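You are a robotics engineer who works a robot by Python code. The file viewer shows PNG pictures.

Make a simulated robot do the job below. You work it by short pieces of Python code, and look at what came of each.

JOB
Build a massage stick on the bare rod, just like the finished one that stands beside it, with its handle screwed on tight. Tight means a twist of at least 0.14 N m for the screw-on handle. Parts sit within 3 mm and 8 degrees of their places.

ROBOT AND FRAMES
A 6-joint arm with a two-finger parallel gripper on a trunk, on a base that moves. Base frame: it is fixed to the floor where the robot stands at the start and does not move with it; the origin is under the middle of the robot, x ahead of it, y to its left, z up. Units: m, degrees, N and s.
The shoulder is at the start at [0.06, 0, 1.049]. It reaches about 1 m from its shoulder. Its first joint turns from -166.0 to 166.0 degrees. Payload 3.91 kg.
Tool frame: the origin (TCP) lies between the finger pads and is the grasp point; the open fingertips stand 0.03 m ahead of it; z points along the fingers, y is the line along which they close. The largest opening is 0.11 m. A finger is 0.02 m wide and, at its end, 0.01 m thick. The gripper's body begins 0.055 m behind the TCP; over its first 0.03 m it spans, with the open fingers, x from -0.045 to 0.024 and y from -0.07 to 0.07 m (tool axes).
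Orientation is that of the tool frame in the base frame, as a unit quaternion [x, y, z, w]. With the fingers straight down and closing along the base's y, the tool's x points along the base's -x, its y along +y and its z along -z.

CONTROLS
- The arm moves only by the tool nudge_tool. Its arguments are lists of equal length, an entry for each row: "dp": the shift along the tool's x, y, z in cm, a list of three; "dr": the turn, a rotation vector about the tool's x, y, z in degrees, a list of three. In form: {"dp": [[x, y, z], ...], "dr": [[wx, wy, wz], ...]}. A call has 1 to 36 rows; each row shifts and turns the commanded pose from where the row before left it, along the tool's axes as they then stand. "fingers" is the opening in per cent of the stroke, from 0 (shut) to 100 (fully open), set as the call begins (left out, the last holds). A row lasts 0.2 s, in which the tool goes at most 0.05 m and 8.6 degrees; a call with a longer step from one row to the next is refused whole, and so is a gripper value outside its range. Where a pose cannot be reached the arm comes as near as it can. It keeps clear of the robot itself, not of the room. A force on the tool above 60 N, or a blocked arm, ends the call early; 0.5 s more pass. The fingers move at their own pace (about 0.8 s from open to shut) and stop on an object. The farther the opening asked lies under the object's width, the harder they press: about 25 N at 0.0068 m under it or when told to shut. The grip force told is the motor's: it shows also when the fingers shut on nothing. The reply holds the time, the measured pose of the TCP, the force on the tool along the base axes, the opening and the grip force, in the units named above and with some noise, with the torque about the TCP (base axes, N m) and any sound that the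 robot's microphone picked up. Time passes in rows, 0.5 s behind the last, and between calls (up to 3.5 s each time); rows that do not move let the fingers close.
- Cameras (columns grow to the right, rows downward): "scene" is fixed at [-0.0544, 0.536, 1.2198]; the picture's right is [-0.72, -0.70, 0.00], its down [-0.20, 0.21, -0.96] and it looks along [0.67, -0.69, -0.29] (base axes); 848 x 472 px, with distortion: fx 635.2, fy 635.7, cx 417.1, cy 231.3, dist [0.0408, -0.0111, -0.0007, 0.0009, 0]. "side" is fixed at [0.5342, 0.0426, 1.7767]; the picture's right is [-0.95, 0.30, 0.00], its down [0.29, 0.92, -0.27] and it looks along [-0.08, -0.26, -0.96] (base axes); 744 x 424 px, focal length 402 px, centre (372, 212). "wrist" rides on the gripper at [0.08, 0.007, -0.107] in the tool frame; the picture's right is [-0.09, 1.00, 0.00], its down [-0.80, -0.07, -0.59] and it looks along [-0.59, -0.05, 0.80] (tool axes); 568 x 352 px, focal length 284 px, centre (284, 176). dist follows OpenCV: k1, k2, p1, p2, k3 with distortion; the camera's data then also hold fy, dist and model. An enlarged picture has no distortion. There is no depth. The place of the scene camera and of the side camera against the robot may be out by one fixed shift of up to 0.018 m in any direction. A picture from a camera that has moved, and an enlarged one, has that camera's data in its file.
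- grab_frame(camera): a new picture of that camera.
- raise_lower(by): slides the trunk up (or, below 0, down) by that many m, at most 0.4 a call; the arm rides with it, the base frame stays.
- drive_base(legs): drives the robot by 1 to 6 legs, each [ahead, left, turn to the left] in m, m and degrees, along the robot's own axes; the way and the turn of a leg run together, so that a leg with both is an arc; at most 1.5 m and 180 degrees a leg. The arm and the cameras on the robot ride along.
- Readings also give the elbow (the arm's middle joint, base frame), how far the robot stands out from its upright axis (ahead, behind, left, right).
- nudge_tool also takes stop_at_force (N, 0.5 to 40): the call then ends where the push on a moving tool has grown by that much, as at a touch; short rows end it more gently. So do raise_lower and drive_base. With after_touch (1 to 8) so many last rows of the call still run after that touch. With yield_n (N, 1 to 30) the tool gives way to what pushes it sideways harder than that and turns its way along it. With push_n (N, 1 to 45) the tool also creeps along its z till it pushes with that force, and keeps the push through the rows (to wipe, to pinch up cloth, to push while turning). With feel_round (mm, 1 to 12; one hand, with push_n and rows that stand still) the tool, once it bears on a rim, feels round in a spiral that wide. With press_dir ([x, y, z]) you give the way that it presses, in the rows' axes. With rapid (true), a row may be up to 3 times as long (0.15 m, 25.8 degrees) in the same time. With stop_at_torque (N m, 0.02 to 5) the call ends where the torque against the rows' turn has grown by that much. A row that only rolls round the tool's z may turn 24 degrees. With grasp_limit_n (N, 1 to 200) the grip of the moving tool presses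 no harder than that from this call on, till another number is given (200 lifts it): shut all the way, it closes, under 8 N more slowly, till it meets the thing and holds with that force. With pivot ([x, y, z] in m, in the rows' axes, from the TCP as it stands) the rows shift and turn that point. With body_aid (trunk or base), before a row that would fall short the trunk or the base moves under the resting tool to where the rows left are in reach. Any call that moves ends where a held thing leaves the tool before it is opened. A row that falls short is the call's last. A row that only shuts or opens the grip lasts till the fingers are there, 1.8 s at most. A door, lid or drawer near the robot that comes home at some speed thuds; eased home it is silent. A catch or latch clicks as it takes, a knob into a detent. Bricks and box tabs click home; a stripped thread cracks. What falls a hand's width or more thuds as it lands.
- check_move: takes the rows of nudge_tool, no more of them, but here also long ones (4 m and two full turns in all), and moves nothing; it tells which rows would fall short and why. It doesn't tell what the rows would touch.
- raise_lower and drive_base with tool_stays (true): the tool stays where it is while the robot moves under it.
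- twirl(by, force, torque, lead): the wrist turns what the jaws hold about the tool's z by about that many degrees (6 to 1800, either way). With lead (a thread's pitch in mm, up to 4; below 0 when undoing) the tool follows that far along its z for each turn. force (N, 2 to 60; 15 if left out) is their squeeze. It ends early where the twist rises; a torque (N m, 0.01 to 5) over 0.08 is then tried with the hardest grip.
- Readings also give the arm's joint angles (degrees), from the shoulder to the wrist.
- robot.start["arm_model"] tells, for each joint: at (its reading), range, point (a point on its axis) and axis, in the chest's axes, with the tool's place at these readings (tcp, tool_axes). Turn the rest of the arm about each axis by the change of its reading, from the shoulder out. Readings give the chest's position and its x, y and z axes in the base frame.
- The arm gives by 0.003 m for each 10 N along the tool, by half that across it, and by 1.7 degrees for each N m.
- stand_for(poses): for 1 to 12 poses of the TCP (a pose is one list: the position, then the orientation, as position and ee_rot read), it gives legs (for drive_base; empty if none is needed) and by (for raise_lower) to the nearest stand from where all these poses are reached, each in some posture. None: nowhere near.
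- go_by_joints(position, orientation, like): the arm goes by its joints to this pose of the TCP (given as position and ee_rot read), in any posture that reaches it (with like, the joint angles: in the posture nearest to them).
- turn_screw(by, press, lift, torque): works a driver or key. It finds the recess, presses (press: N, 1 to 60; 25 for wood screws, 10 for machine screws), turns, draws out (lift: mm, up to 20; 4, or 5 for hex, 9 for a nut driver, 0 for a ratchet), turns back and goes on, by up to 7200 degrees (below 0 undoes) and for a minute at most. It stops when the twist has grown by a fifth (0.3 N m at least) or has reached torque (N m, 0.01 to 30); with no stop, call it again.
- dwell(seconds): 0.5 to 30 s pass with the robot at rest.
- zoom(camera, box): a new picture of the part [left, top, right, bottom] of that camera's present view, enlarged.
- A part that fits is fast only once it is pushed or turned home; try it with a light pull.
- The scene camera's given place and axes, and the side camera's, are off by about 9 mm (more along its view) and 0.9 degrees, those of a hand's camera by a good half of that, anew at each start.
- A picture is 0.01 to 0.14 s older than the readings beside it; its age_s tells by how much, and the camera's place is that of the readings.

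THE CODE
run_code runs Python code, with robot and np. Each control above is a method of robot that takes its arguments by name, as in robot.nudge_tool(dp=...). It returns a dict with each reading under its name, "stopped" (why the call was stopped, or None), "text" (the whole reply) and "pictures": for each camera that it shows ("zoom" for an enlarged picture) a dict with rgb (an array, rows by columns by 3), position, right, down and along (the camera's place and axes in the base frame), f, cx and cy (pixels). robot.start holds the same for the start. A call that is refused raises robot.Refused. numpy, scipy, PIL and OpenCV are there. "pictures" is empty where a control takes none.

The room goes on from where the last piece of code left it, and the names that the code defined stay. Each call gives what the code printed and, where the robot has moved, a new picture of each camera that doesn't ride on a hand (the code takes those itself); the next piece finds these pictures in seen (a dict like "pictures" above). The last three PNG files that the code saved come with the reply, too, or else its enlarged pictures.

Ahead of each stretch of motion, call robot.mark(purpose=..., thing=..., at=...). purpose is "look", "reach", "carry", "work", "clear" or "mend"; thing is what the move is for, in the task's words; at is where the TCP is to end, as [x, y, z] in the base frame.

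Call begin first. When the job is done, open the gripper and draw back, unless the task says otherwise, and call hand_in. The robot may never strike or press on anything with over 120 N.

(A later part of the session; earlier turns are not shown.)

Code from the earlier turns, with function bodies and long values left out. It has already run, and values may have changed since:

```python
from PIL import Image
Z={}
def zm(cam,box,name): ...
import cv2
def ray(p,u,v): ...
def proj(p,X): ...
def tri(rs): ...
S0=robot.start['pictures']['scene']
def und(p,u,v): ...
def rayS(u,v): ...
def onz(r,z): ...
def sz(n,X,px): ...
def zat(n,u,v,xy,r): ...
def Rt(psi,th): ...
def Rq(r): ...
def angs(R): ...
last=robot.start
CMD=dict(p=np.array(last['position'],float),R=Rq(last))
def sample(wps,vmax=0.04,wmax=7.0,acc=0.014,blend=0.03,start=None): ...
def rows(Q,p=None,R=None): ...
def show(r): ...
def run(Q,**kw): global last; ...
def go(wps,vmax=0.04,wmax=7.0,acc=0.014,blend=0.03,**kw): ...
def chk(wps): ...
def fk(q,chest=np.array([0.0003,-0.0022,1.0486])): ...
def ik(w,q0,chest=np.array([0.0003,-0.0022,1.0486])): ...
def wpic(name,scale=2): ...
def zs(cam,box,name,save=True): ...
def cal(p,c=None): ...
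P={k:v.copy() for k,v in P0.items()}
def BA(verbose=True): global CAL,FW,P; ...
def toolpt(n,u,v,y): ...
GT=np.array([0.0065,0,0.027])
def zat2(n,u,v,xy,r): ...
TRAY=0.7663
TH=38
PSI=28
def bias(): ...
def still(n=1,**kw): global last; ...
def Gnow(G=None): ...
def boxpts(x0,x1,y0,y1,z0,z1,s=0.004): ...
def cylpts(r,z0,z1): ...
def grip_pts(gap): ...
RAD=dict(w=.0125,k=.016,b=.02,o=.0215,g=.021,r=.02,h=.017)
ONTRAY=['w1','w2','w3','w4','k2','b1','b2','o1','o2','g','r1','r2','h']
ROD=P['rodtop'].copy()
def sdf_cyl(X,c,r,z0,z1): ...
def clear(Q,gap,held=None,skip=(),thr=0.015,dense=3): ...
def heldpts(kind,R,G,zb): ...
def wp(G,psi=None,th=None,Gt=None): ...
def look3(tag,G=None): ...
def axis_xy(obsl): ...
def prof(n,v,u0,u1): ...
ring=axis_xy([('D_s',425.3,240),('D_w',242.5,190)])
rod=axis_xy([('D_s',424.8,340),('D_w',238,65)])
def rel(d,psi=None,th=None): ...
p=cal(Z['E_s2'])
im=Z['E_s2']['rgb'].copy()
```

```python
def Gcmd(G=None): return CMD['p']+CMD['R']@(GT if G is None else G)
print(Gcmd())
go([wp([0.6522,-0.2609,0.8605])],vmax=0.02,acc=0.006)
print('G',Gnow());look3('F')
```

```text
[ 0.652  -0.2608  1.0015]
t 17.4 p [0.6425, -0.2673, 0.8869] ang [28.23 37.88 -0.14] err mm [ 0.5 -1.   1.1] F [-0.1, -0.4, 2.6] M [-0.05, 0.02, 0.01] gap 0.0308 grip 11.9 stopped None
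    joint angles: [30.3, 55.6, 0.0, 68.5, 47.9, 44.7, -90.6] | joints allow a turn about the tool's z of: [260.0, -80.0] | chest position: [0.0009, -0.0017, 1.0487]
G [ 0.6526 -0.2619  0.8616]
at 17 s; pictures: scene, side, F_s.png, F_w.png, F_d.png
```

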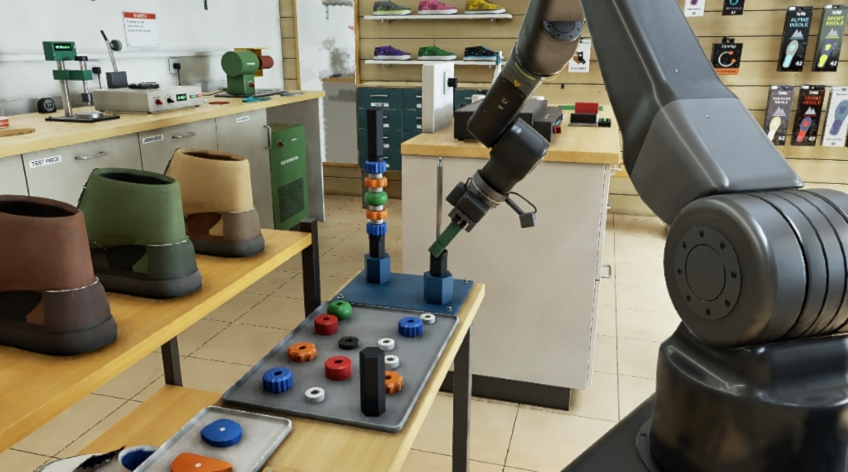

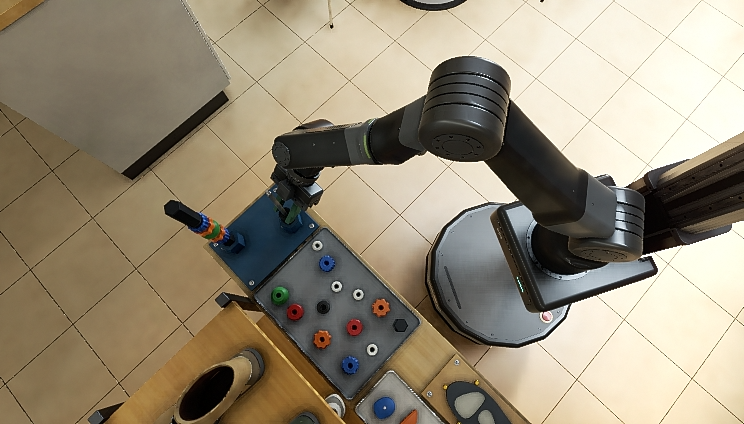

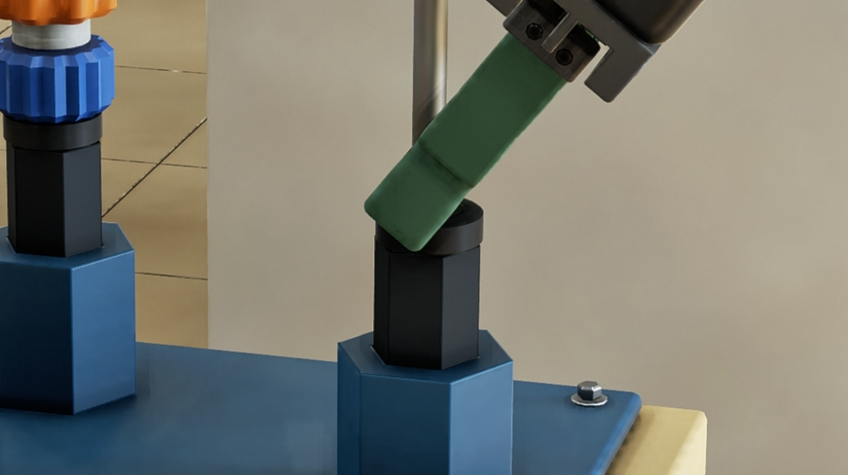

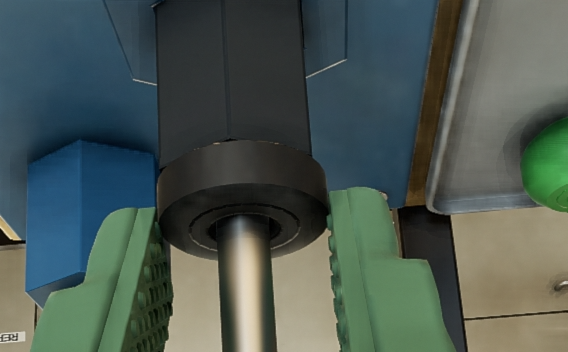

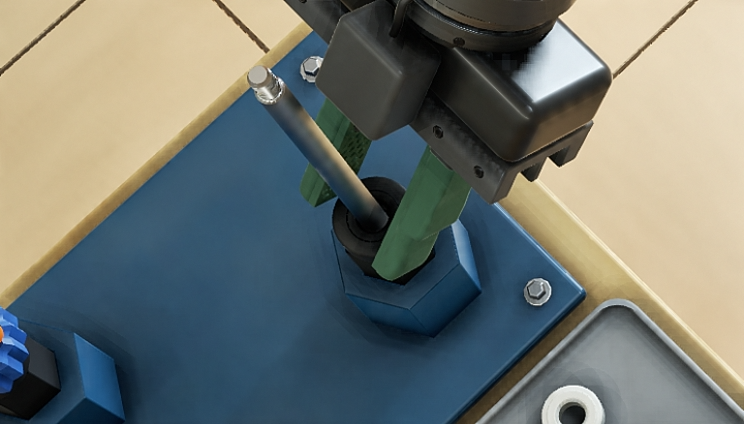

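```python
def joints(Q):
    q=np.array(last['joint angles']);out=[]
    for w_ in Q: q,c=ik(np.array(w_),q);out.append(q)
    out=np.array(out);return 'end',out[-1].round(0),'min bend',out[:,5].min().round(0),'q7 range',out[:,6].min().round(0),out[:,6].max().round(0),'max step',np.abs(np.diff(out,axis=0)).max().round(0)
def hv(psi): return np.array([np.cos(np.radians(psi)),np.sin(np.radians(psi)),0])
def plan_fetch(k,psi,th,h,back=0.045,Gt=None,up=0.045,lean=0.02,via=None):
    a=angs(CMD['R']);g=np.r_[P[k][:2],TRAY+h]
    W=[rel(-hv(a[0])*back+[0,0,0.008])]
    if via is not None: W+=via
    W+=[wp(g-hv(psi)*lean+[0,0,up],psi,th,Gt),wp(g,psi,th,Gt)]
    return sample(W,blend=0.022,acc=0.011)
STACK=[0.8645]
for psi in(28,36,44):
    Q=plan_fetch('b1',psi,TH,0.012,back=0.05)
    print(psi,len(Q),clear(Q,0.052),joints(Q))
```

```text
28 10 {'finger-w1': 5.9, 'finger-w2': 13.8, 'finger-b1': 6.0, 'finger-stack': 3.9, 'body-rod': 12.7} ('end', array([  23.,   58.,    0.,   86.,   72.,   30., -114.]), 'min bend', np.float64(30.0), 'q7 range', np.float64(-114.0), np.float64(-91.0), 'max step', np.float64(5.0))
36 10 {'finger-w1': 8.5, 'finger-b1': 6.0, 'finger-stack': 2.3, 'body-rod': 12.6} ('end', array([  24.,   58.,    0.,   84.,   66.,   36., -115.]), 'min bend', np.float64(36.0), 'q7 range', np.float64(-115.0), np.float64(-91.0), 'max step', np.float64(4.0))
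44 10 {'finger-w1': 11.7, 'finger-b1': 6.0, 'finger-stack': 0.6, 'body-rod': 12.5} ('end', array([  24.,   59.,    0.,   81.,   61.,   41., -116.]), 'min bend', np.float64(41.0), 'q7 range', np.float64(-116.0), np.float64(-91.0), 'max step', np.float64(5.0))
at 17 s; pictures: none, as the robot has not moved
```

```python
def release(pct,thing):
    robot.mark(purpose='clear',thing=thing,at=CMD['p'].tolist());return still(1,fingers=pct)
Q=plan_fetch('b1',32,TH,0.0125,back=0.055)
release(48,'black ring')
robot.mark(purpose='reach',thing='blue roller',at=Q[-1,:3].tolist())
run(Q)
print(Gnow(),P['b1'])
def look2(tag):
    u,v=proj(cal(dict(S0,cam='scene')),Gnow());zs('scene',[u-70,v-45,u+70,v+33],tag+'_s')
    zs('wrist',[190,50,380,168],tag+'_w')
look2('G')
```

```text
t 18.2 p [0.6421, -0.2664, 0.8851] ang [28.3  37.84 -0.28] err mm [ 0.1 -0.1 -0.7] F [0.6, 0.0, 1.1] M [0.02, 0.02, -0.01] gap 0.0528 grip 0.0 stopped None
    mean force: [-0.24, -0.27, 1.53] | joint angles: [30.3, 55.7, 0.0, 68.7, 48.0, 44.5, -90.7] | joints allow a turn about the tool's z of: [260.0, -80.0] | chest position: [0.0009, -0.0017, 1.0486]
t 20.5 p [0.5854, -0.1389, 0.8035] ang [32.12 37.86 -0.1 ] err mm [-0.5  1.  -0.6] F [0.1, -0.6, 0.3] M [0.05, 0.02, 0.01] gap 0.0528 grip 0.0 stopped None
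    joint angles: [23.3, 57.8, 0.0, 85.3, 69.0, 32.7, -114.4] | joints allow a turn about the tool's z of: [280.0, -50.0] | chest position: [0.001, -0.0014, 1.0486]
[ 0.5951 -0.1329  0.7782] [ 0.5956 -0.1338  0.7872]
at 21 s; pictures: scene, side, G_s.png, G_w.png
```

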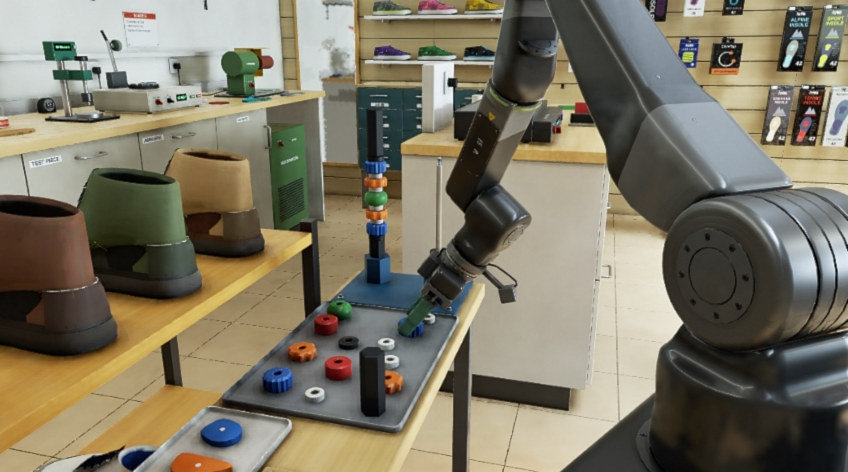

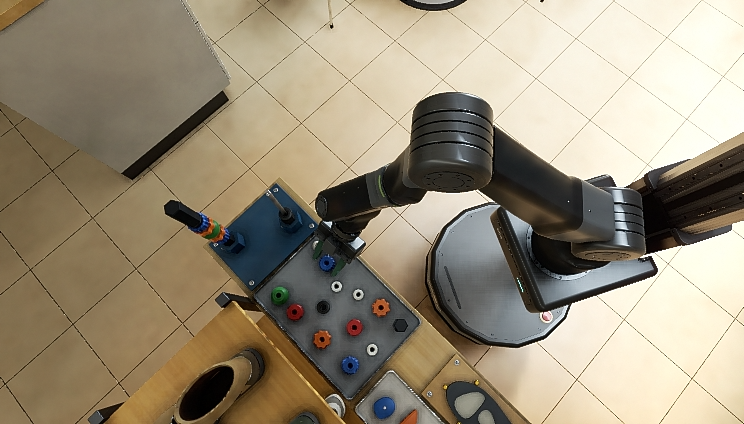

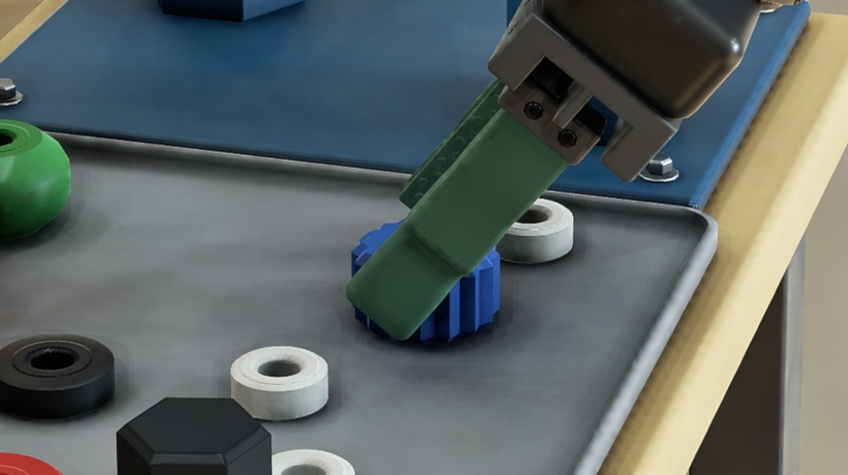

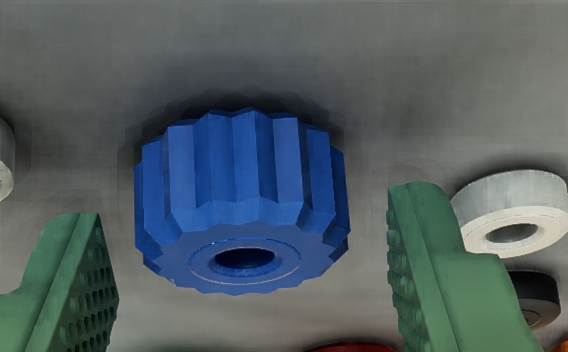

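```python
AX=np.array([0.6522,-0.2609])
def plan_carry(kind,h,psi=None,th=None,Gt=None,ax=None,gapz=0.011):
    Gt=GT if Gt is None else Gt;ax=AX if ax is None else ax
    psi=PSI if psi is None else psi;th=TH if th is None else th
    a=angs(CMD['R']);g=Gcmd(Gt);zh=ROD[2]+h+gapz
    d=g[:2]-ax;L=np.linalg.norm(d);d/=L
    W=[wp(g+[0,0,0.06],a[0],a[1],Gt),wp([*(ax+d*min(0.085,L)),zh-0.008],psi,th,Gt),wp([*(ax+d*0.012),zh+0.014],psi,th,Gt),wp([*ax,zh],psi,th,Gt)]
    return sample(W,blend=[0.03,0.05,0.015],acc=0.012)
def grab_carry(k,h,thing,force=12,**kw):
    global HELD
    r=still(1,fingers=0,grasp_limit_n=force)
    assert abs(r['finger_gap']-2*RAD[k[0]])<0.006 or k=='h'
    if k in ONTRAY: ONTRAY.remove(k)
    Q=plan_carry(k[0],h,**kw);c=clear(Q,r['finger_gap'],heldpts(k[0],CMD['R'],kw.get('Gt',GT),h));print(len(Q),c,joints(Q))
    assert min(list(c.values())+[9])>2
    robot.mark(purpose='carry',thing=thing,at=(Q[-1,:3]-[0,0,ROD[2]+0.011-STACK[-1]]).tolist())
    run(Q)
grab_carry('b1',0.0125,'blue roller')
look3('H')
```

```text
t 22.2 p [0.5854, -0.139, 0.8038] ang [32.26 37.88 -0.03] err mm [-0.5  0.9 -0.3] F [-0.1, -0.5, 2.7] M [0.02, 0.01, 0.0] gap 0.0371 grip 12.0 stopped None
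    mean force: [0.28, -0.19, 0.5] | joint angles: [23.3, 57.8, 0.0, 85.3, 68.9, 32.7, -114.3] | joints allow a turn about the tool's z of: [280.0, -50.0] | chest position: [0.0007, -0.0013, 1.0487]
13 {'held-rod': 11.0} ('end', array([ 29.,  40.,   0.,  63.,  37.,  60., -72.]), 'min bend', np.float64(33.0), 'q7 range', np.float64(-113.0), np.float64(-71.0), 'max step', np.float64(7.0))
t 25.3 p [0.6414, -0.2659, 1.0779] ang [27.89 37.87 -0.02] err mm [-0.6  0.4  0.6] F [0.1, -0.5, -1.2] M [-0.03, -0.04, -0.02] gap 0.037 grip 12.0 stopped None
    joint angles: [29.4, 40.1, 0.0, 63.3, 36.8, 59.6, -71.6] | joints allow a turn about the tool's z of: [240.0, -100.0] | chest position: [0.0007, -0.0015, 1.0486]
at 25 s; pictures: scene, side, H_s.png, H_w.png, H_d.png
```

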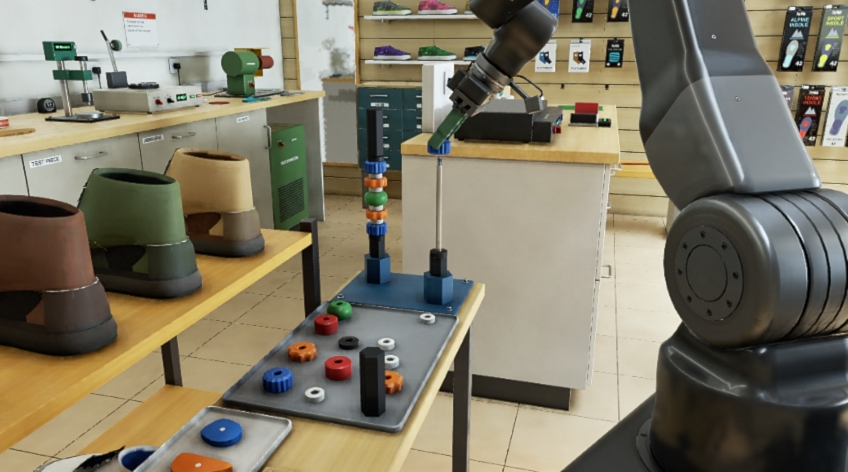

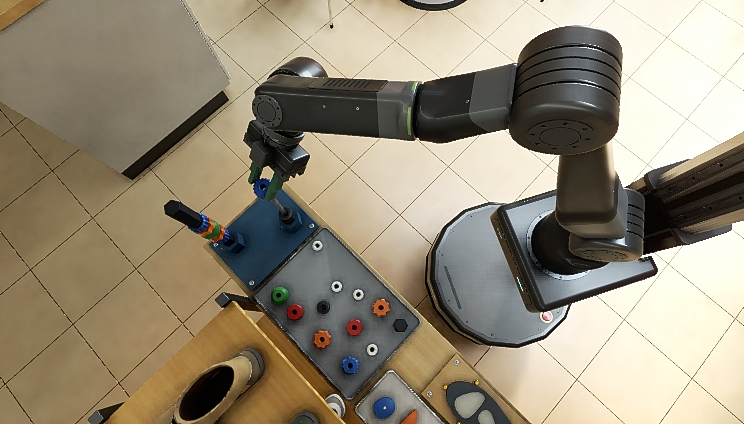

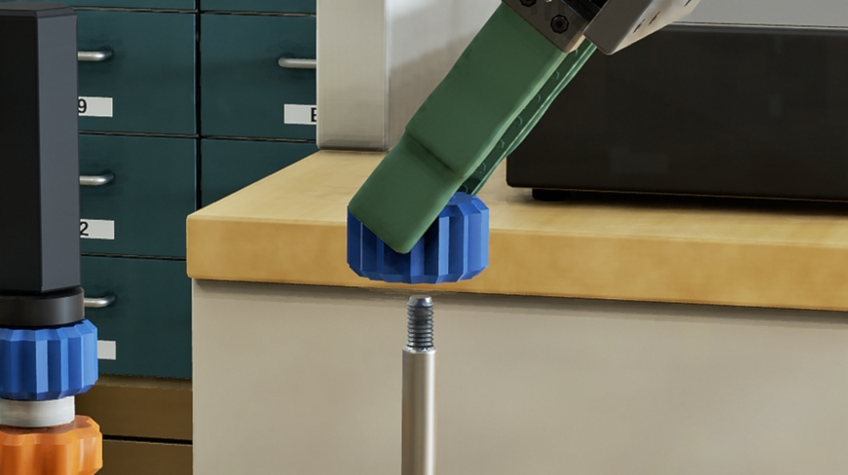

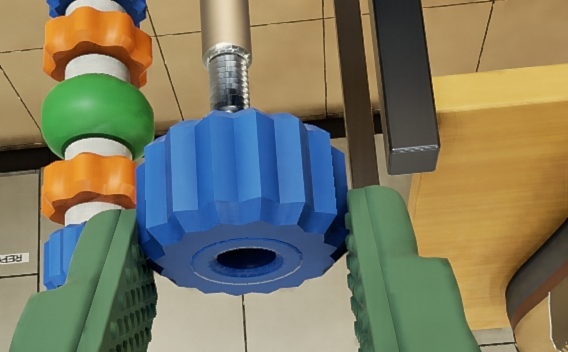

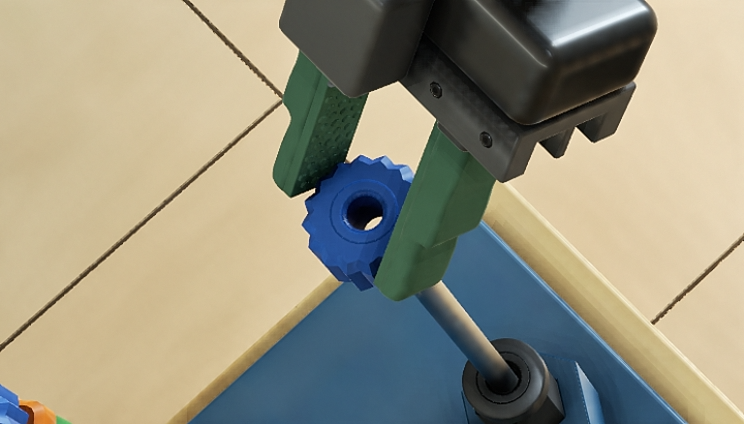

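```python
def offs(tag,ps,pw,rs,rw):
    a=axis_xy([(tag+'_s',*ps),(tag+'_w',*pw)]);b=axis_xy([(tag+'_s',*rs),(tag+'_w',*rw)]);print('part',a,'rod',b,'Gcmd',Gcmd(),'diff mm',((b-a)*1000).round(2));return b-a
d=offs('H',(418.3,245),(246,262),(418.8,360),(226.8,45))
```

```text
part [ 0.653  -0.2605] rod [ 0.6533 -0.2616] Gcmd [ 0.6522 -0.2609  1.052 ] diff mm [ 0.34 -1.18]
at 25 s; pictures: none, as the robot has not moved
```

```python
def thread(d,h,Gt=None,deep=0.024,f=6):
    Gt=GT if Gt is None else Gt
    g=Gcmd(Gt);dz=(ROD[2]-deep+h)-g[2]
    r=go([rel([d[0],d[1],-0.006]),rel([d[0],d[1],dz])],vmax=0.0055,acc=0.004,blend=0.003,stop_at_force=f)
    return r['stopped'] is None
def slide(h,Gt=None,margin=0.0008,dxy=(0,0)):
    Gt=GT if Gt is None else Gt
    g=Gcmd(Gt);return go([rel([dxy[0],dxy[1],STACK[-1]+h+margin-g[2]])],vmax=0.02,acc=0.006)
STACK=[0.865]
if thread(d,0.0125) and np.linalg.norm(last['ft_force'])<5: slide(0.0125)
print(Gcmd());look3('I')
```

```text
t 27.3 p [0.6432, -0.2687, 1.0415] ang [27.92 37.9   0.08] err mm [ 0.8 -1.2 -0.8] F [-0.1, 0.1, 0.3] M [-0.04, 0.03, 0.01] gap 0.037 grip 11.9 stopped None
    joint angles: [29.7, 42.6, 0.0, 65.1, 38.4, 56.5, -74.9] | joints allow a turn about the tool's z of: [240.0, -90.0] | chest position: [0.0008, -0.0016, 1.0486]
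t 29.7 p [0.6411, -0.2681, 0.9034] ang [27.89 37.87 -0.02] err mm [-1.3 -0.6 -0.2] F [-0.5, 0.5, -0.8] M [0.0, 0.0, 0.03] gap 0.037 grip 11.7 stopped None
    joint angles: [30.3, 54.0, 0.0, 68.6, 46.7, 45.8, -88.5] | joints allow a turn about the tool's z of: [260.0, -80.0] | chest position: [0.0024, -0.0006, 1.0494]
[ 0.6525 -0.2621  0.8783]
at 30 s; pictures: scene, side, I_s.png, I_w.png, I_d.png
```

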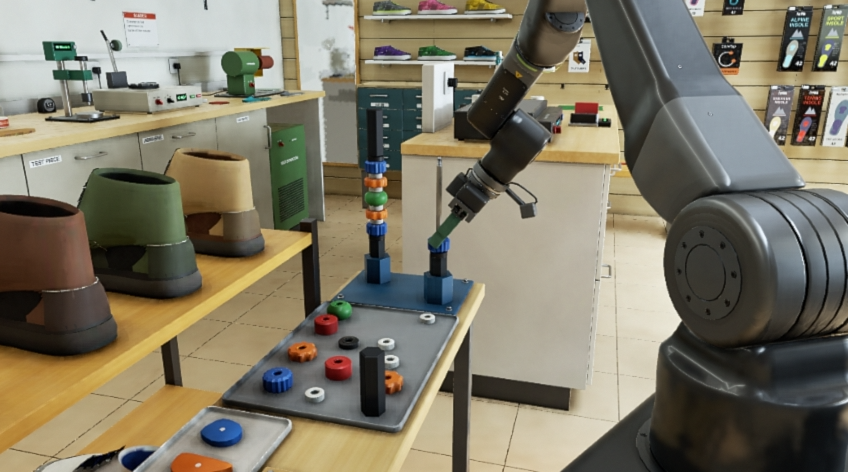

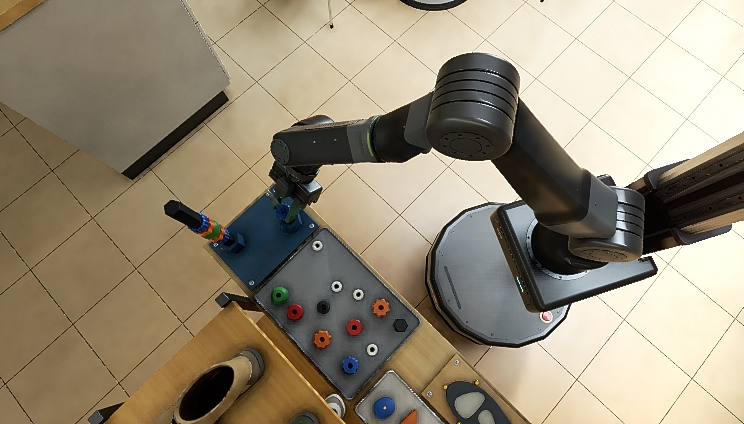

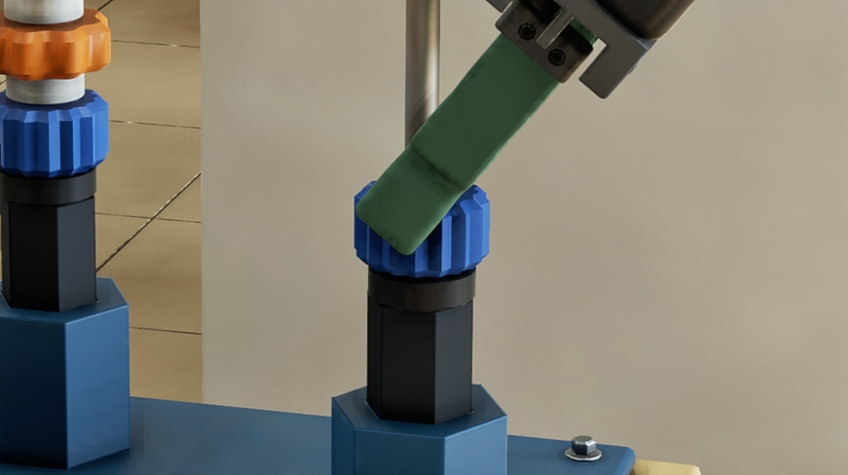

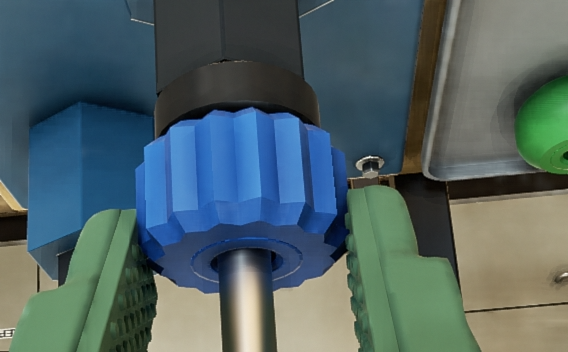

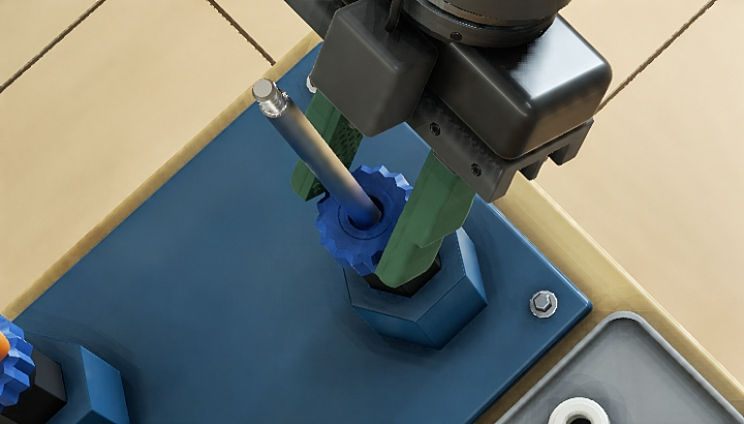

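```python
pe=cal(Z['e']);pf=cal(Z['f'])
RIM=[(onz(ray(pe,345,2),0.774),onz(ray(pe,2,330),0.774)),(onz(ray(pe,462,2),0.774),onz(ray(pf,650,135),0.774)),(onz(ray(pf,650,168),0.774),onz(ray(pf,412,422),0.774)),(onz(ray(pf,2,180),0.774),onz(ray(pf,232,422),0.774))]
for a,b in RIM: print(a,b)
def rimclear(q,gap):
    X=np.array(q[:3])+grip_pts(gap)['finger']@Rt(q[3],q[4]).T;o=[]
    for a,b in RIM:
        e=(b-a)[:2]/np.linalg.norm((b-a)[:2]);dd=np.abs((X[:,:2]-a[:2])@np.array([-e[1],e[0]]))-0.004;dz=X[:,2]-0.776
        o.append(round(float((np.minimum(np.maximum(dd,dz),0)+np.hypot(np.maximum(dd,0),np.maximum(dz,0))).min()*1000),1))
    return o
STACK=[0.8855]
for psi in(32,40,48):
    Q=plan_fetch('w2',psi,TH,0.0047,back=0.06)
    print(psi,len(Q),clear(Q,0.048),rimclear(Q[-1],0.048),joints(Q))
```

```text
[ 0.6043 -0.2122  0.774 ] [ 0.7712 -0.1228  0.774 ]
[ 0.5577 -0.1977  0.774 ] [0.4209 0.0576 0.774 ]
[0.4261 0.0729 0.774 ] [0.5759 0.1514 0.774 ]
[ 0.7402 -0.0182  0.774 ] [0.6598 0.1255 0.774 ]
32 12 {'finger-w2': 11.5, 'finger-w3': 9.4, 'finger-stack': 2.2, 'body-rod': 13.1} [85.0, 53.6, 162.7, 139.9] ('end', array([  18.,   58.,    0.,   90.,   79.,   29., -120.]), 'min bend', np.float64(29.0), 'q7 range', np.float64(-120.0), np.float64(-89.0), 'max step', np.float64(6.0))
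40 12 {'finger-w2': 11.5, 'finger-w3': 9.2, 'finger-stack': 2.2, 'body-rod': 13.0} [83.2, 49.8, 163.6, 135.4] ('end', array([  18.,   58.,    0.,   87.,   71.,   34., -119.]), 'min bend', np.float64(34.0), 'q7 range', np.float64(-119.0), np.float64(-89.0), 'max step', np.float64(4.0))
48 12 {'finger-w2': 11.5, 'finger-w3': 9.9, 'finger-stack': 2.2, 'body-rod': 12.9} [81.5, 46.5, 164.3, 131.4] ('end', array([  19.,   59.,    0.,   85.,   65.,   39., -120.]), 'min bend', np.float64(39.0), 'q7 range', np.float64(-120.0), np.float64(-89.0), 'max step', np.float64(5.0))
at 30 s; pictures: none, as the robot has not moved
```

```python
def fetch(k,psi,th,h,pct,prev,thing,**kw):
    Q=plan_fetch(k,psi,th,h,**kw);c=clear(Q,pct*0.0011);print(len(Q),c,rimclear(Q[-1],pct*0.0011),joints(Q))
    assert min(list(c.values())+[9])>2
    release(pct,prev)
    robot.mark(purpose='reach',thing=thing,at=Q[-1,:3].tolist())
    run(Q);print(Gnow(kw.get('Gt')),P[k])
fetch('w2',36,TH,0.0047,47,'blue roller','white spacer',back=0.06)
look2('J')
```

```text
12 {'finger-w2': 13.4, 'finger-w3': 7.5, 'finger-stack': 4.0, 'body-rod': 13.0} [82.2, 51.4, 161.3, 137.4] ('end', array([  18.,   58.,    0.,   88.,   75.,   31., -120.]), 'min bend', np.float64(31.0), 'q7 range', np.float64(-120.0), np.float64(-89.0), 'max step', np.float64(5.0))
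t 30.4 p [0.6412, -0.2683, 0.9033] ang [27.92 37.9   0.08] err mm [-1.2 -0.8 -0.3] F [-0.3, -0.1, 0.0] M [-0.02, -0.01, -0.01] gap 0.052 grip 0.1 stopped None
    mean force: [-0.23, 0.08, -0.11] | joint angles: [30.3, 54.0, 0.0, 68.5, 46.7, 45.9, -88.4] | joints allow a turn about the tool's z of: [260.0, -80.0] | chest position: [0.0023, -0.0005, 1.0494]
t 33.2 p [0.5785, -0.0796, 0.7947] ang [35.95 37.79  0.01] err mm [-0.5  0.9 -1.6] F [-1.1, 0.7, -0.6] M [0.01, 0.01, 0.03] gap 0.052 grip 0.1 stopped None
    joint angles: [18.1, 57.9, 0.0, 88.6, 74.8, 31.0, -119.8] | joints allow a turn about the tool's z of: [290.0, -50.0] | chest position: [0.0009, -0.0011, 1.0488]
[ 0.5877 -0.0729  0.7694] [ 0.5883 -0.0737  0.7749]
at 33 s; pictures: scene, side, J_s.png, J_w.png
```

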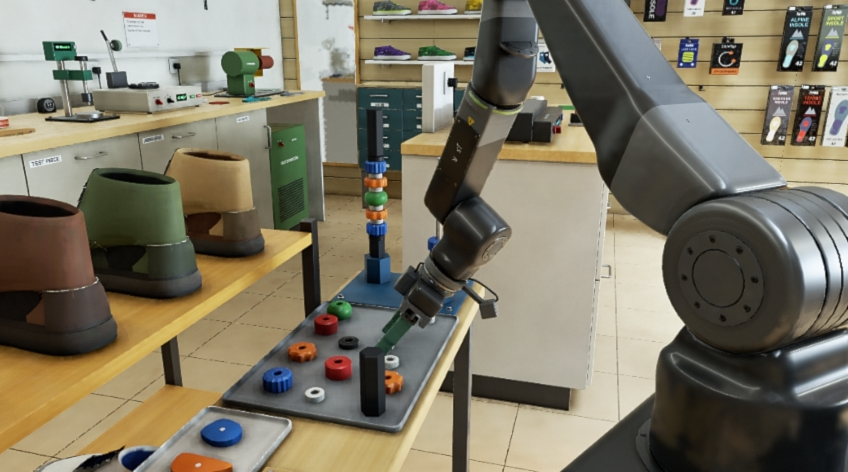

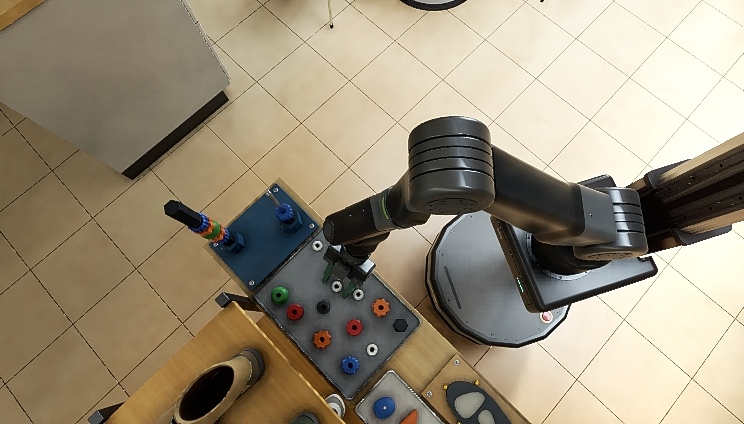

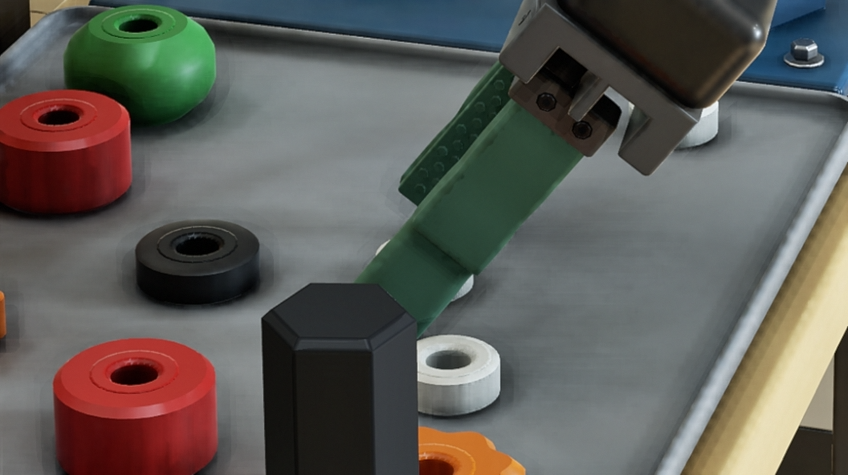

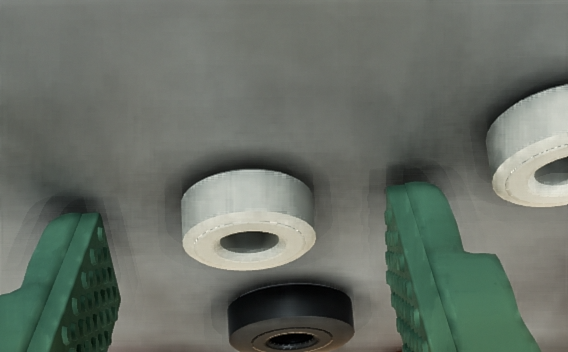

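```python
AX=np.array([0.6524,-0.2615])
grab_carry('w2',0.004,'white spacer')
look3('K')
```

```text
t 35.7 p [0.5785, -0.0796, 0.795] ang [35.9  37.73  0.18] err mm [-0.5  0.9 -1.3] F [0.1, 0.1, -0.7] M [-0.03, 0.0, 0.01] gap 0.0239 grip 12.7 stopped None
    mean force: [0.04, 0.21, 0.2] | joint angles: [18.0, 57.8, 0.0, 88.6, 74.3, 31.0, -119.3] | joints allow a turn about the tool's z of: [290.0, -50.0] | chest position: [0.0009, -0.0011, 1.0488]
13 {'finger-rod': 13.2, 'held-rod': 11.0} ('end', array([ 30.,  41.,   0.,  64.,  37.,  59., -73.]), 'min bend', np.float64(31.0), 'q7 range', np.float64(-118.0), np.float64(-71.0), 'max step', np.float64(8.0))
t 38.9 p [0.641, -0.267, 1.0697] ang [28.11 38.19  0.19] err mm [-1.2 -0.1  0.9] F [-0.4, 0.2, 0.0] M [0.01, 0.01, 0.0] gap 0.0239 grip 12.2 stopped None
    joint angles: [29.5, 40.5, 0.0, 63.9, 37.5, 58.9, -72.8] | joints allow a turn about the tool's z of: [240.0, -100.0] | chest position: [0.0007, -0.0015, 1.0488]
at 39 s; pictures: scene, side, K_s.png, K_w.png, K_d.png
```

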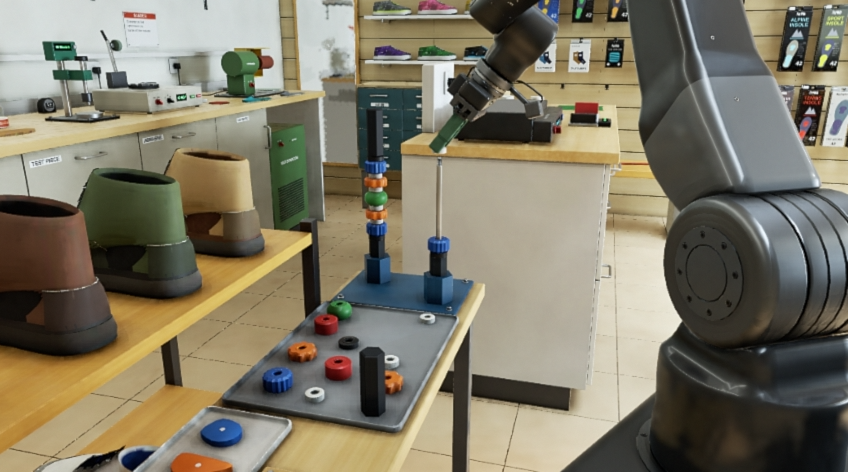

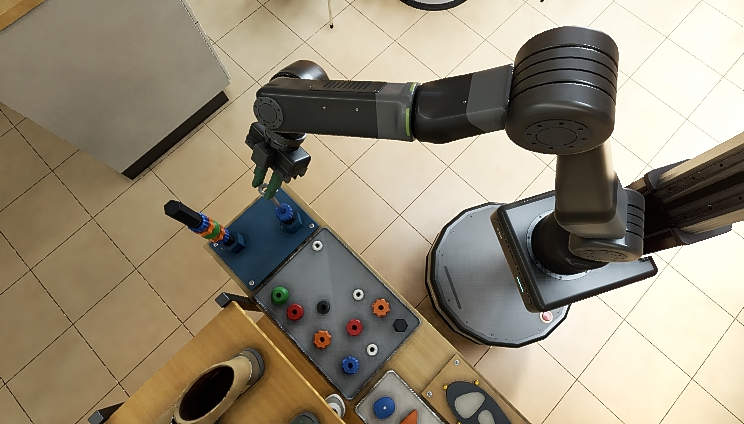

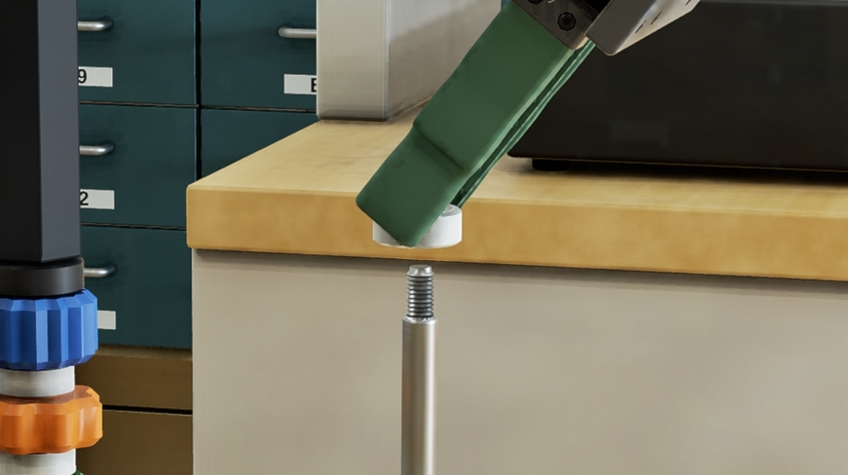

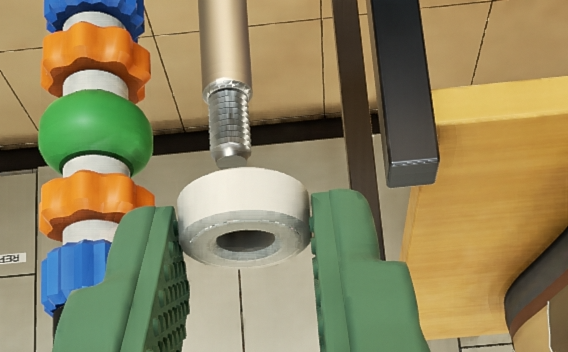

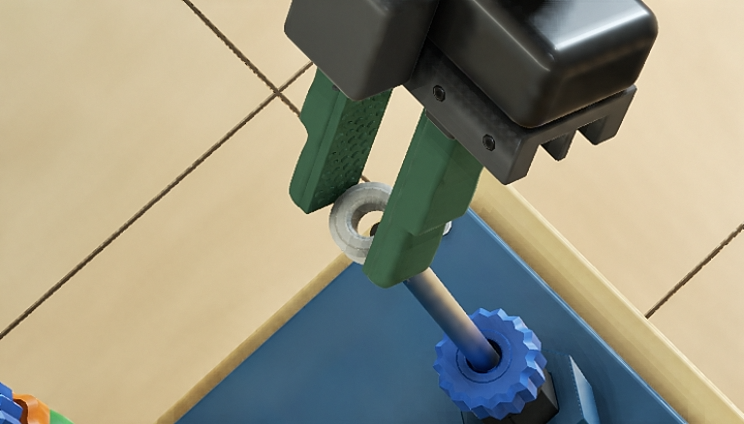

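```python
for a in [('K_s',235,360,480),('K_s',335,390,450),('K_w',70,190,270)]: print(a[:2],[(float(x),y) for x,y in prof(*a) if y>25])
d=offs('K',(417.3,235),(245,238),(418.8,335),(227,70))
def stackpic(name,z):
    u,v=proj(cal(dict(S0,cam='scene')),np.r_[ROD[:2],z]);p=zs('scene',[u-85,v-40,u+55,v+38],name,save=False);c=cal(p);im=p['rgb'].copy()
    for zz in np.arange(np.floor((z-0.05)*200)/200,z+0.06,0.005):
        a=proj(c,np.r_[ROD[:2]+0.024*np.array([-.744,-.668]),zz]).astype(int).tolist()
        cv2.line(im,(a[0],a[1]),(a[0]+12,a[1]),(255,0,0),1)
        if round(zz*1000)%10==0: cv2.putText(im,'%.3f'%zz,(a[0]+16,a[1]+4),0,0.4,(255,0,0),1)
    Image.fromarray(im).save(name+'.png')
stackpic('K_st',0.88)
```

```text
('K_s', 235) [(372.8, 66), (390.0, 43), (461.8, 110)]
('K_s', 335) [(402.3, 73), (428.6, 35), (434.5, 39)]
('K_w', 70) [(201.2, 52), (251.0, 81)]
part [ 0.6525 -0.2596] rod [ 0.6529 -0.2611] Gcmd [ 0.6524 -0.2615  1.0435] diff mm [ 0.33 -1.5 ]
at 39 s; pictures: K_st.png
```

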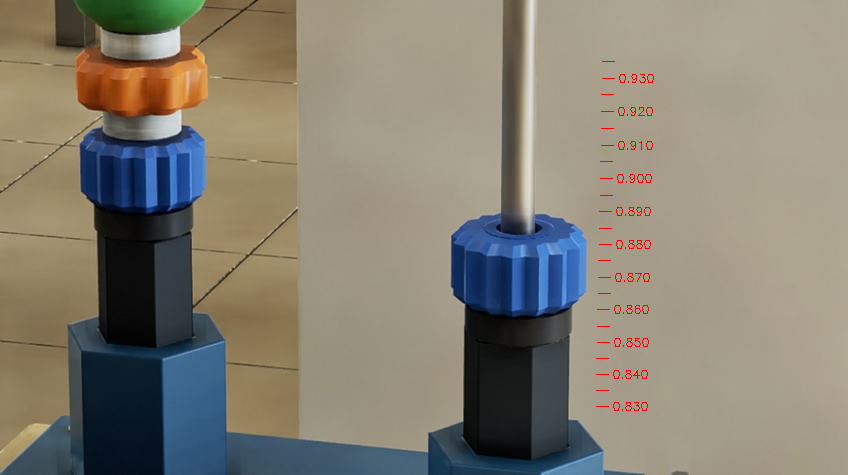

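```python
if thread(d,0.004) and np.linalg.norm(last['ft_force'])<5: slide(0.004,margin=0.0003)
print(Gcmd());look2('L')
STACK=[0.894]
for psi in(55,62,70):
    Q=plan_fetch('o2',psi,TH,0.008,back=0.06)
    print(psi,len(Q),clear(Q,0.056),rimclear(Q[-1],0.056),joints(Q))
```

```text
t 40.9 p [0.6424, -0.2689, 1.0318] ang [28.08 38.06  0.11] err mm [-0.2 -0.5 -2. ] F [-0.2, -0.5, -0.2] M [-0.01, 0.0, 0.03] gap 0.0239 grip 12.7 stopped None
    joint angles: [29.8, 43.1, 0.0, 65.5, 39.2, 55.9, -76.0] | joints allow a turn about the tool's z of: [240.0, -90.0] | chest position: [0.0008, -0.0015, 1.0488]
t 43.6 p [0.6421, -0.2675, 0.9148] ang [28.03 38.24 -0.04] err mm [-0.5  0.9 -0.3] F [0.9, 0.4, 7.2] M [0.15, -0.08, 0.0] gap 0.0238 grip 13.0 stopped None
    joint angles: [30.4, 53.0, 0.0, 68.4, 46.4, 46.6, -87.8] | joints allow a turn about the tool's z of: [260.0, -80.0] | chest position: [0.0004, -0.0013, 1.0489]
[ 0.6527 -0.263   0.8898]
55 14 {'finger-w3': 11.8, 'finger-o2': 6.5, 'finger-h': 1.4, 'finger-stack': 5.3, 'body-rod': 13.6} [183.5, 13.6, 49.6, 164.2] ('end', array([  14.,   55.,    0.,  100.,   77.,   36., -138.]), 'min bend', np.float64(36.0), 'q7 range', np.float64(-138.0), np.float64(-88.0), 'max step', np.float64(5.0))
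62 14 {'finger-w3': 12.5, 'finger-o2': 6.5, 'finger-h': 3.8, 'finger-stack': 5.3, 'body-rod': 13.6} [180.6, 12.5, 50.5, 161.0] ('end', array([  14.,   56.,    0.,   97.,   70.,   40., -136.]), 'min bend', np.float64(40.0), 'q7 range', np.float64(-136.0), np.float64(-88.0), 'max step', np.float64(6.0))
70 14 {'finger-w3': 13.4, 'finger-o2': 6.5, 'finger-h': 8.0, 'finger-stack': 5.3, 'body-rod': 13.6} [178.5, 10.5, 52.2, 158.0] ('end', array([  13.,   56.,    0.,   95.,   63.,   44., -136.]), 'min bend', np.float64(44.0), 'q7 range', np.float64(-136.0), np.float64(-88.0), 'max step', np.float64(6.0))
at 44 s; pictures: scene, side, L_s.png, L_w.png
```

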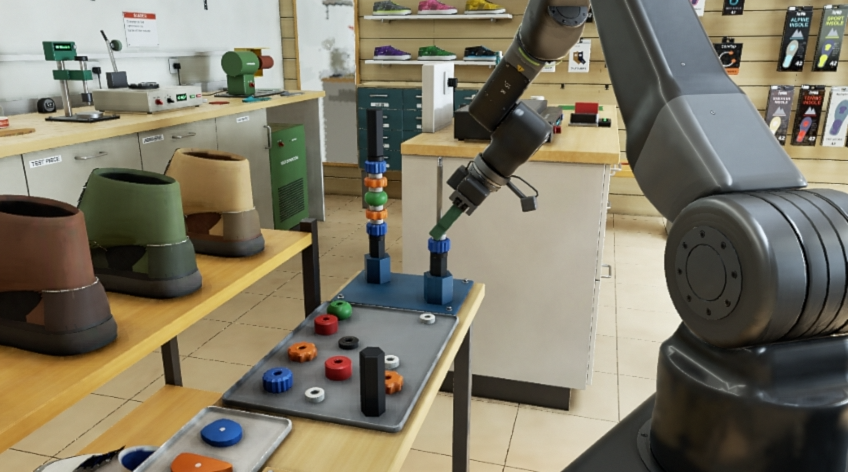

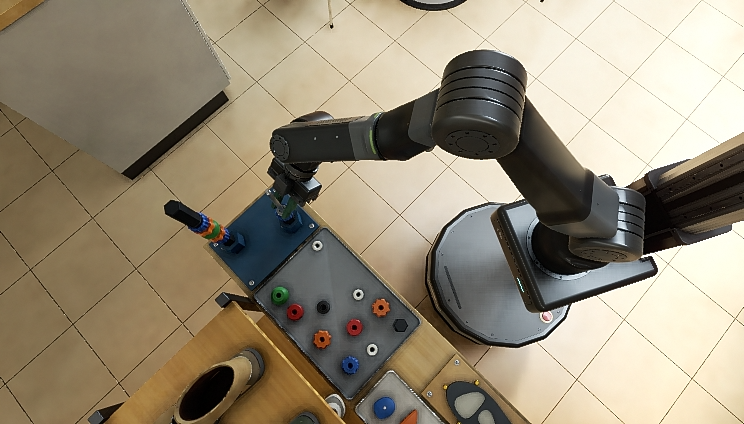

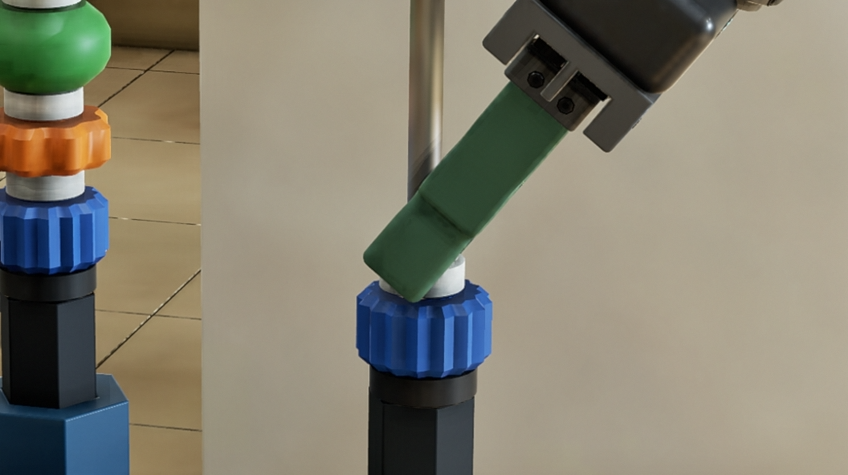

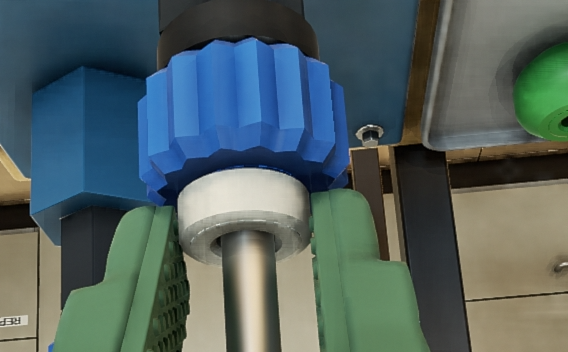

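```python
STACK=[0.8955]
robot.mark(purpose='clear',thing='white spacer',at=(CMD['p']+[0,0,0.0015]).tolist())
q=np.array(rel([0,0,0.0015]));run(np.array([q,q]),fingers=51)
Q=plan_fetch('o2',74,TH,0.009,back=0.06);c=clear(Q,0.056);print(len(Q),c,rimclear(Q[-1],0.056),joints(Q))
assert min(c.values())>2 and last['finger_gap']>0.05
robot.mark(purpose='reach',thing='orange roller',at=Q[-1,:3].tolist())
run(Q);print(Gnow(),P['o2'])
look2('M')
```

```text
t 44.4 p [0.6422, -0.2674, 0.9149] ang [27.99 37.86 -0.06] err mm [-0.4  1.  -1.7] F [0.2, 0.0, 0.1] M [-0.03, 0.02, 0.01] gap 0.0562 grip 0.1 stopped None
    joint angles: [30.3, 52.8, 0.0, 68.5, 46.0, 46.6, -87.4] | joints allow a turn about the tool's z of: [260.0, -80.0] | chest position: [0.0009, -0.0016, 1.0488]
14 {'finger-w3': 14.7, 'finger-o2': 6.5, 'finger-h': 10.5, 'finger-stack': 5.3, 'body-rod': 13.5} [178.2, 9.7, 53.5, 156.8] ('end', array([  13.,   57.,    0.,   93.,   59.,   46., -136.]), 'min bend', np.float64(46.0), 'q7 range', np.float64(-136.0), np.float64(-88.0), 'max step', np.float64(6.0))
t 47.6 p [0.4965, -0.0044, 0.7989] ang [74.06 37.92 -0.11] err mm [-0.6  0.4 -1.7] F [-0.5, -0.1, 1.0] M [0.04, 0.01, -0.01] gap 0.0562 grip 0.1 stopped None
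    joint angles: [12.8, 56.7, 0.0, 93.6, 59.5, 45.2, -136.1] | joints allow a turn about the tool's z of: [300.0, -30.0] | chest position: [0.0009, -0.0008, 1.0488]
[0.4997 0.0066 0.7736] [0.5003 0.0062 0.781 ]
at 48 s; pictures: scene, side, M_s.png, M_w.png
```

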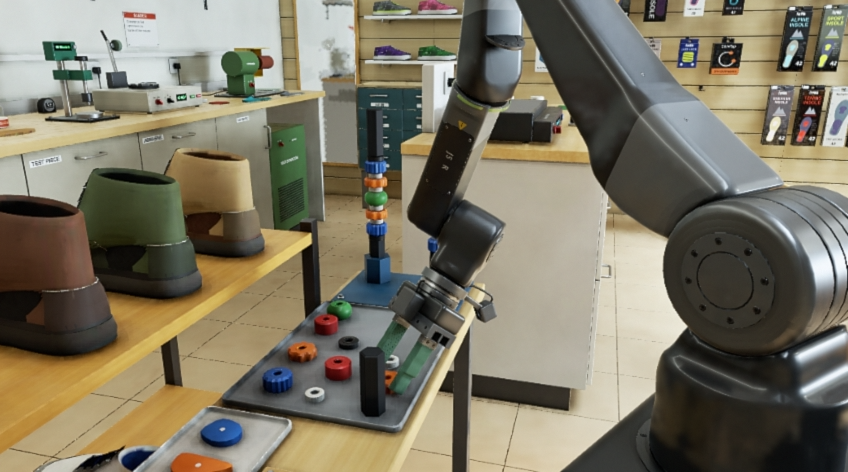

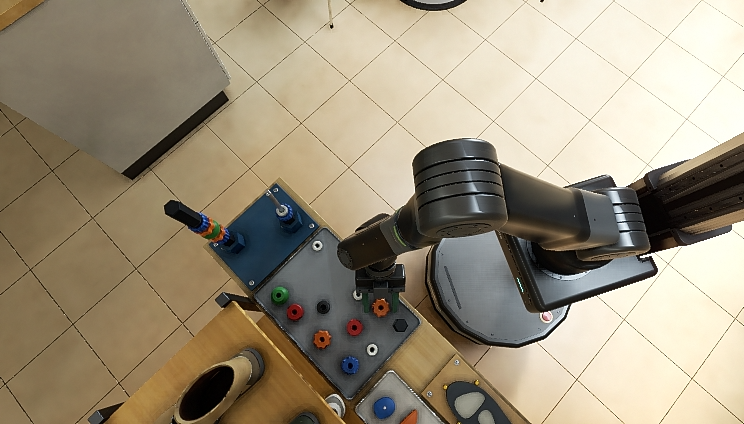

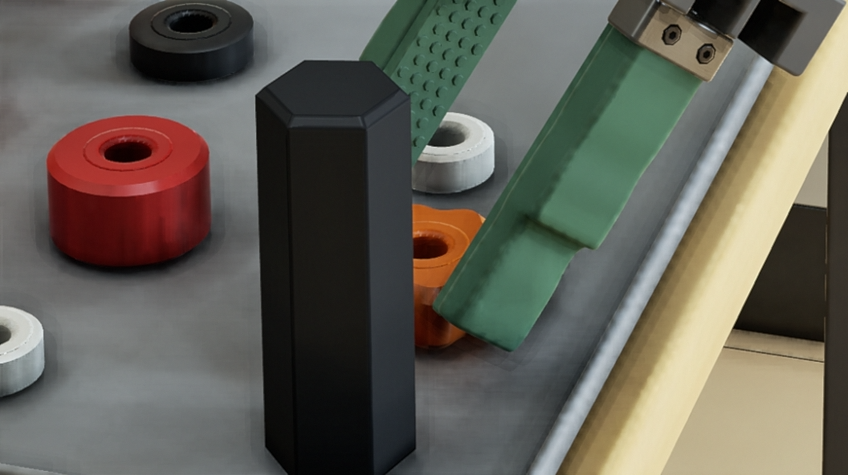

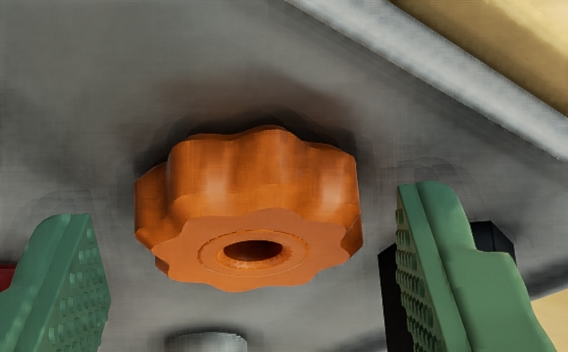

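```python
AX=np.array([0.6526,-0.2622])
grab_carry('o2',0.008,'orange roller')
look3('N')
```

```text
t 49.3 p [0.4964, -0.0041, 0.7984] ang [74.05 37.94  0.33] err mm [-0.7  0.7 -2.2] F [-0.2, 0.5, 0.9] M [0.0, 0.0, 0.03] gap 0.0411 grip 12.0 stopped None
    mean force: [0.03, 0.16, 0.08] | joint angles: [12.7, 56.8, 0.0, 93.5, 59.3, 45.4, -135.7] | joints allow a turn about the tool's z of: [300.0, -30.0] | chest position: [0.0009, -0.0009, 1.0488]
15 {'finger-h': 12.2, 'held-rod': 11.0} ('end', array([ 30.,  41.,   0.,  63.,  37.,  59., -72.]), 'min bend', np.float64(46.0), 'q7 range', np.float64(-135.0), np.float64(-71.0), 'max step', np.float64(7.0))
t 52.7 p [0.6431, -0.2681, 1.0727] ang [27.85 37.85 -0.13] err mm [ 0.7 -0.5 -0.1] F [0.8, 0.7, -0.4] M [0.0, -0.05, -0.01] gap 0.0411 grip 11.8 stopped None
    joint angles: [29.5, 40.5, 0.0, 63.4, 36.9, 59.1, -72.2] | joints allow a turn about the tool's z of: [240.0, -100.0] | chest position: [0.0007, -0.0015, 1.0488]
at 53 s; pictures: scene, side, N_s.png, N_w.png, N_d.png
```

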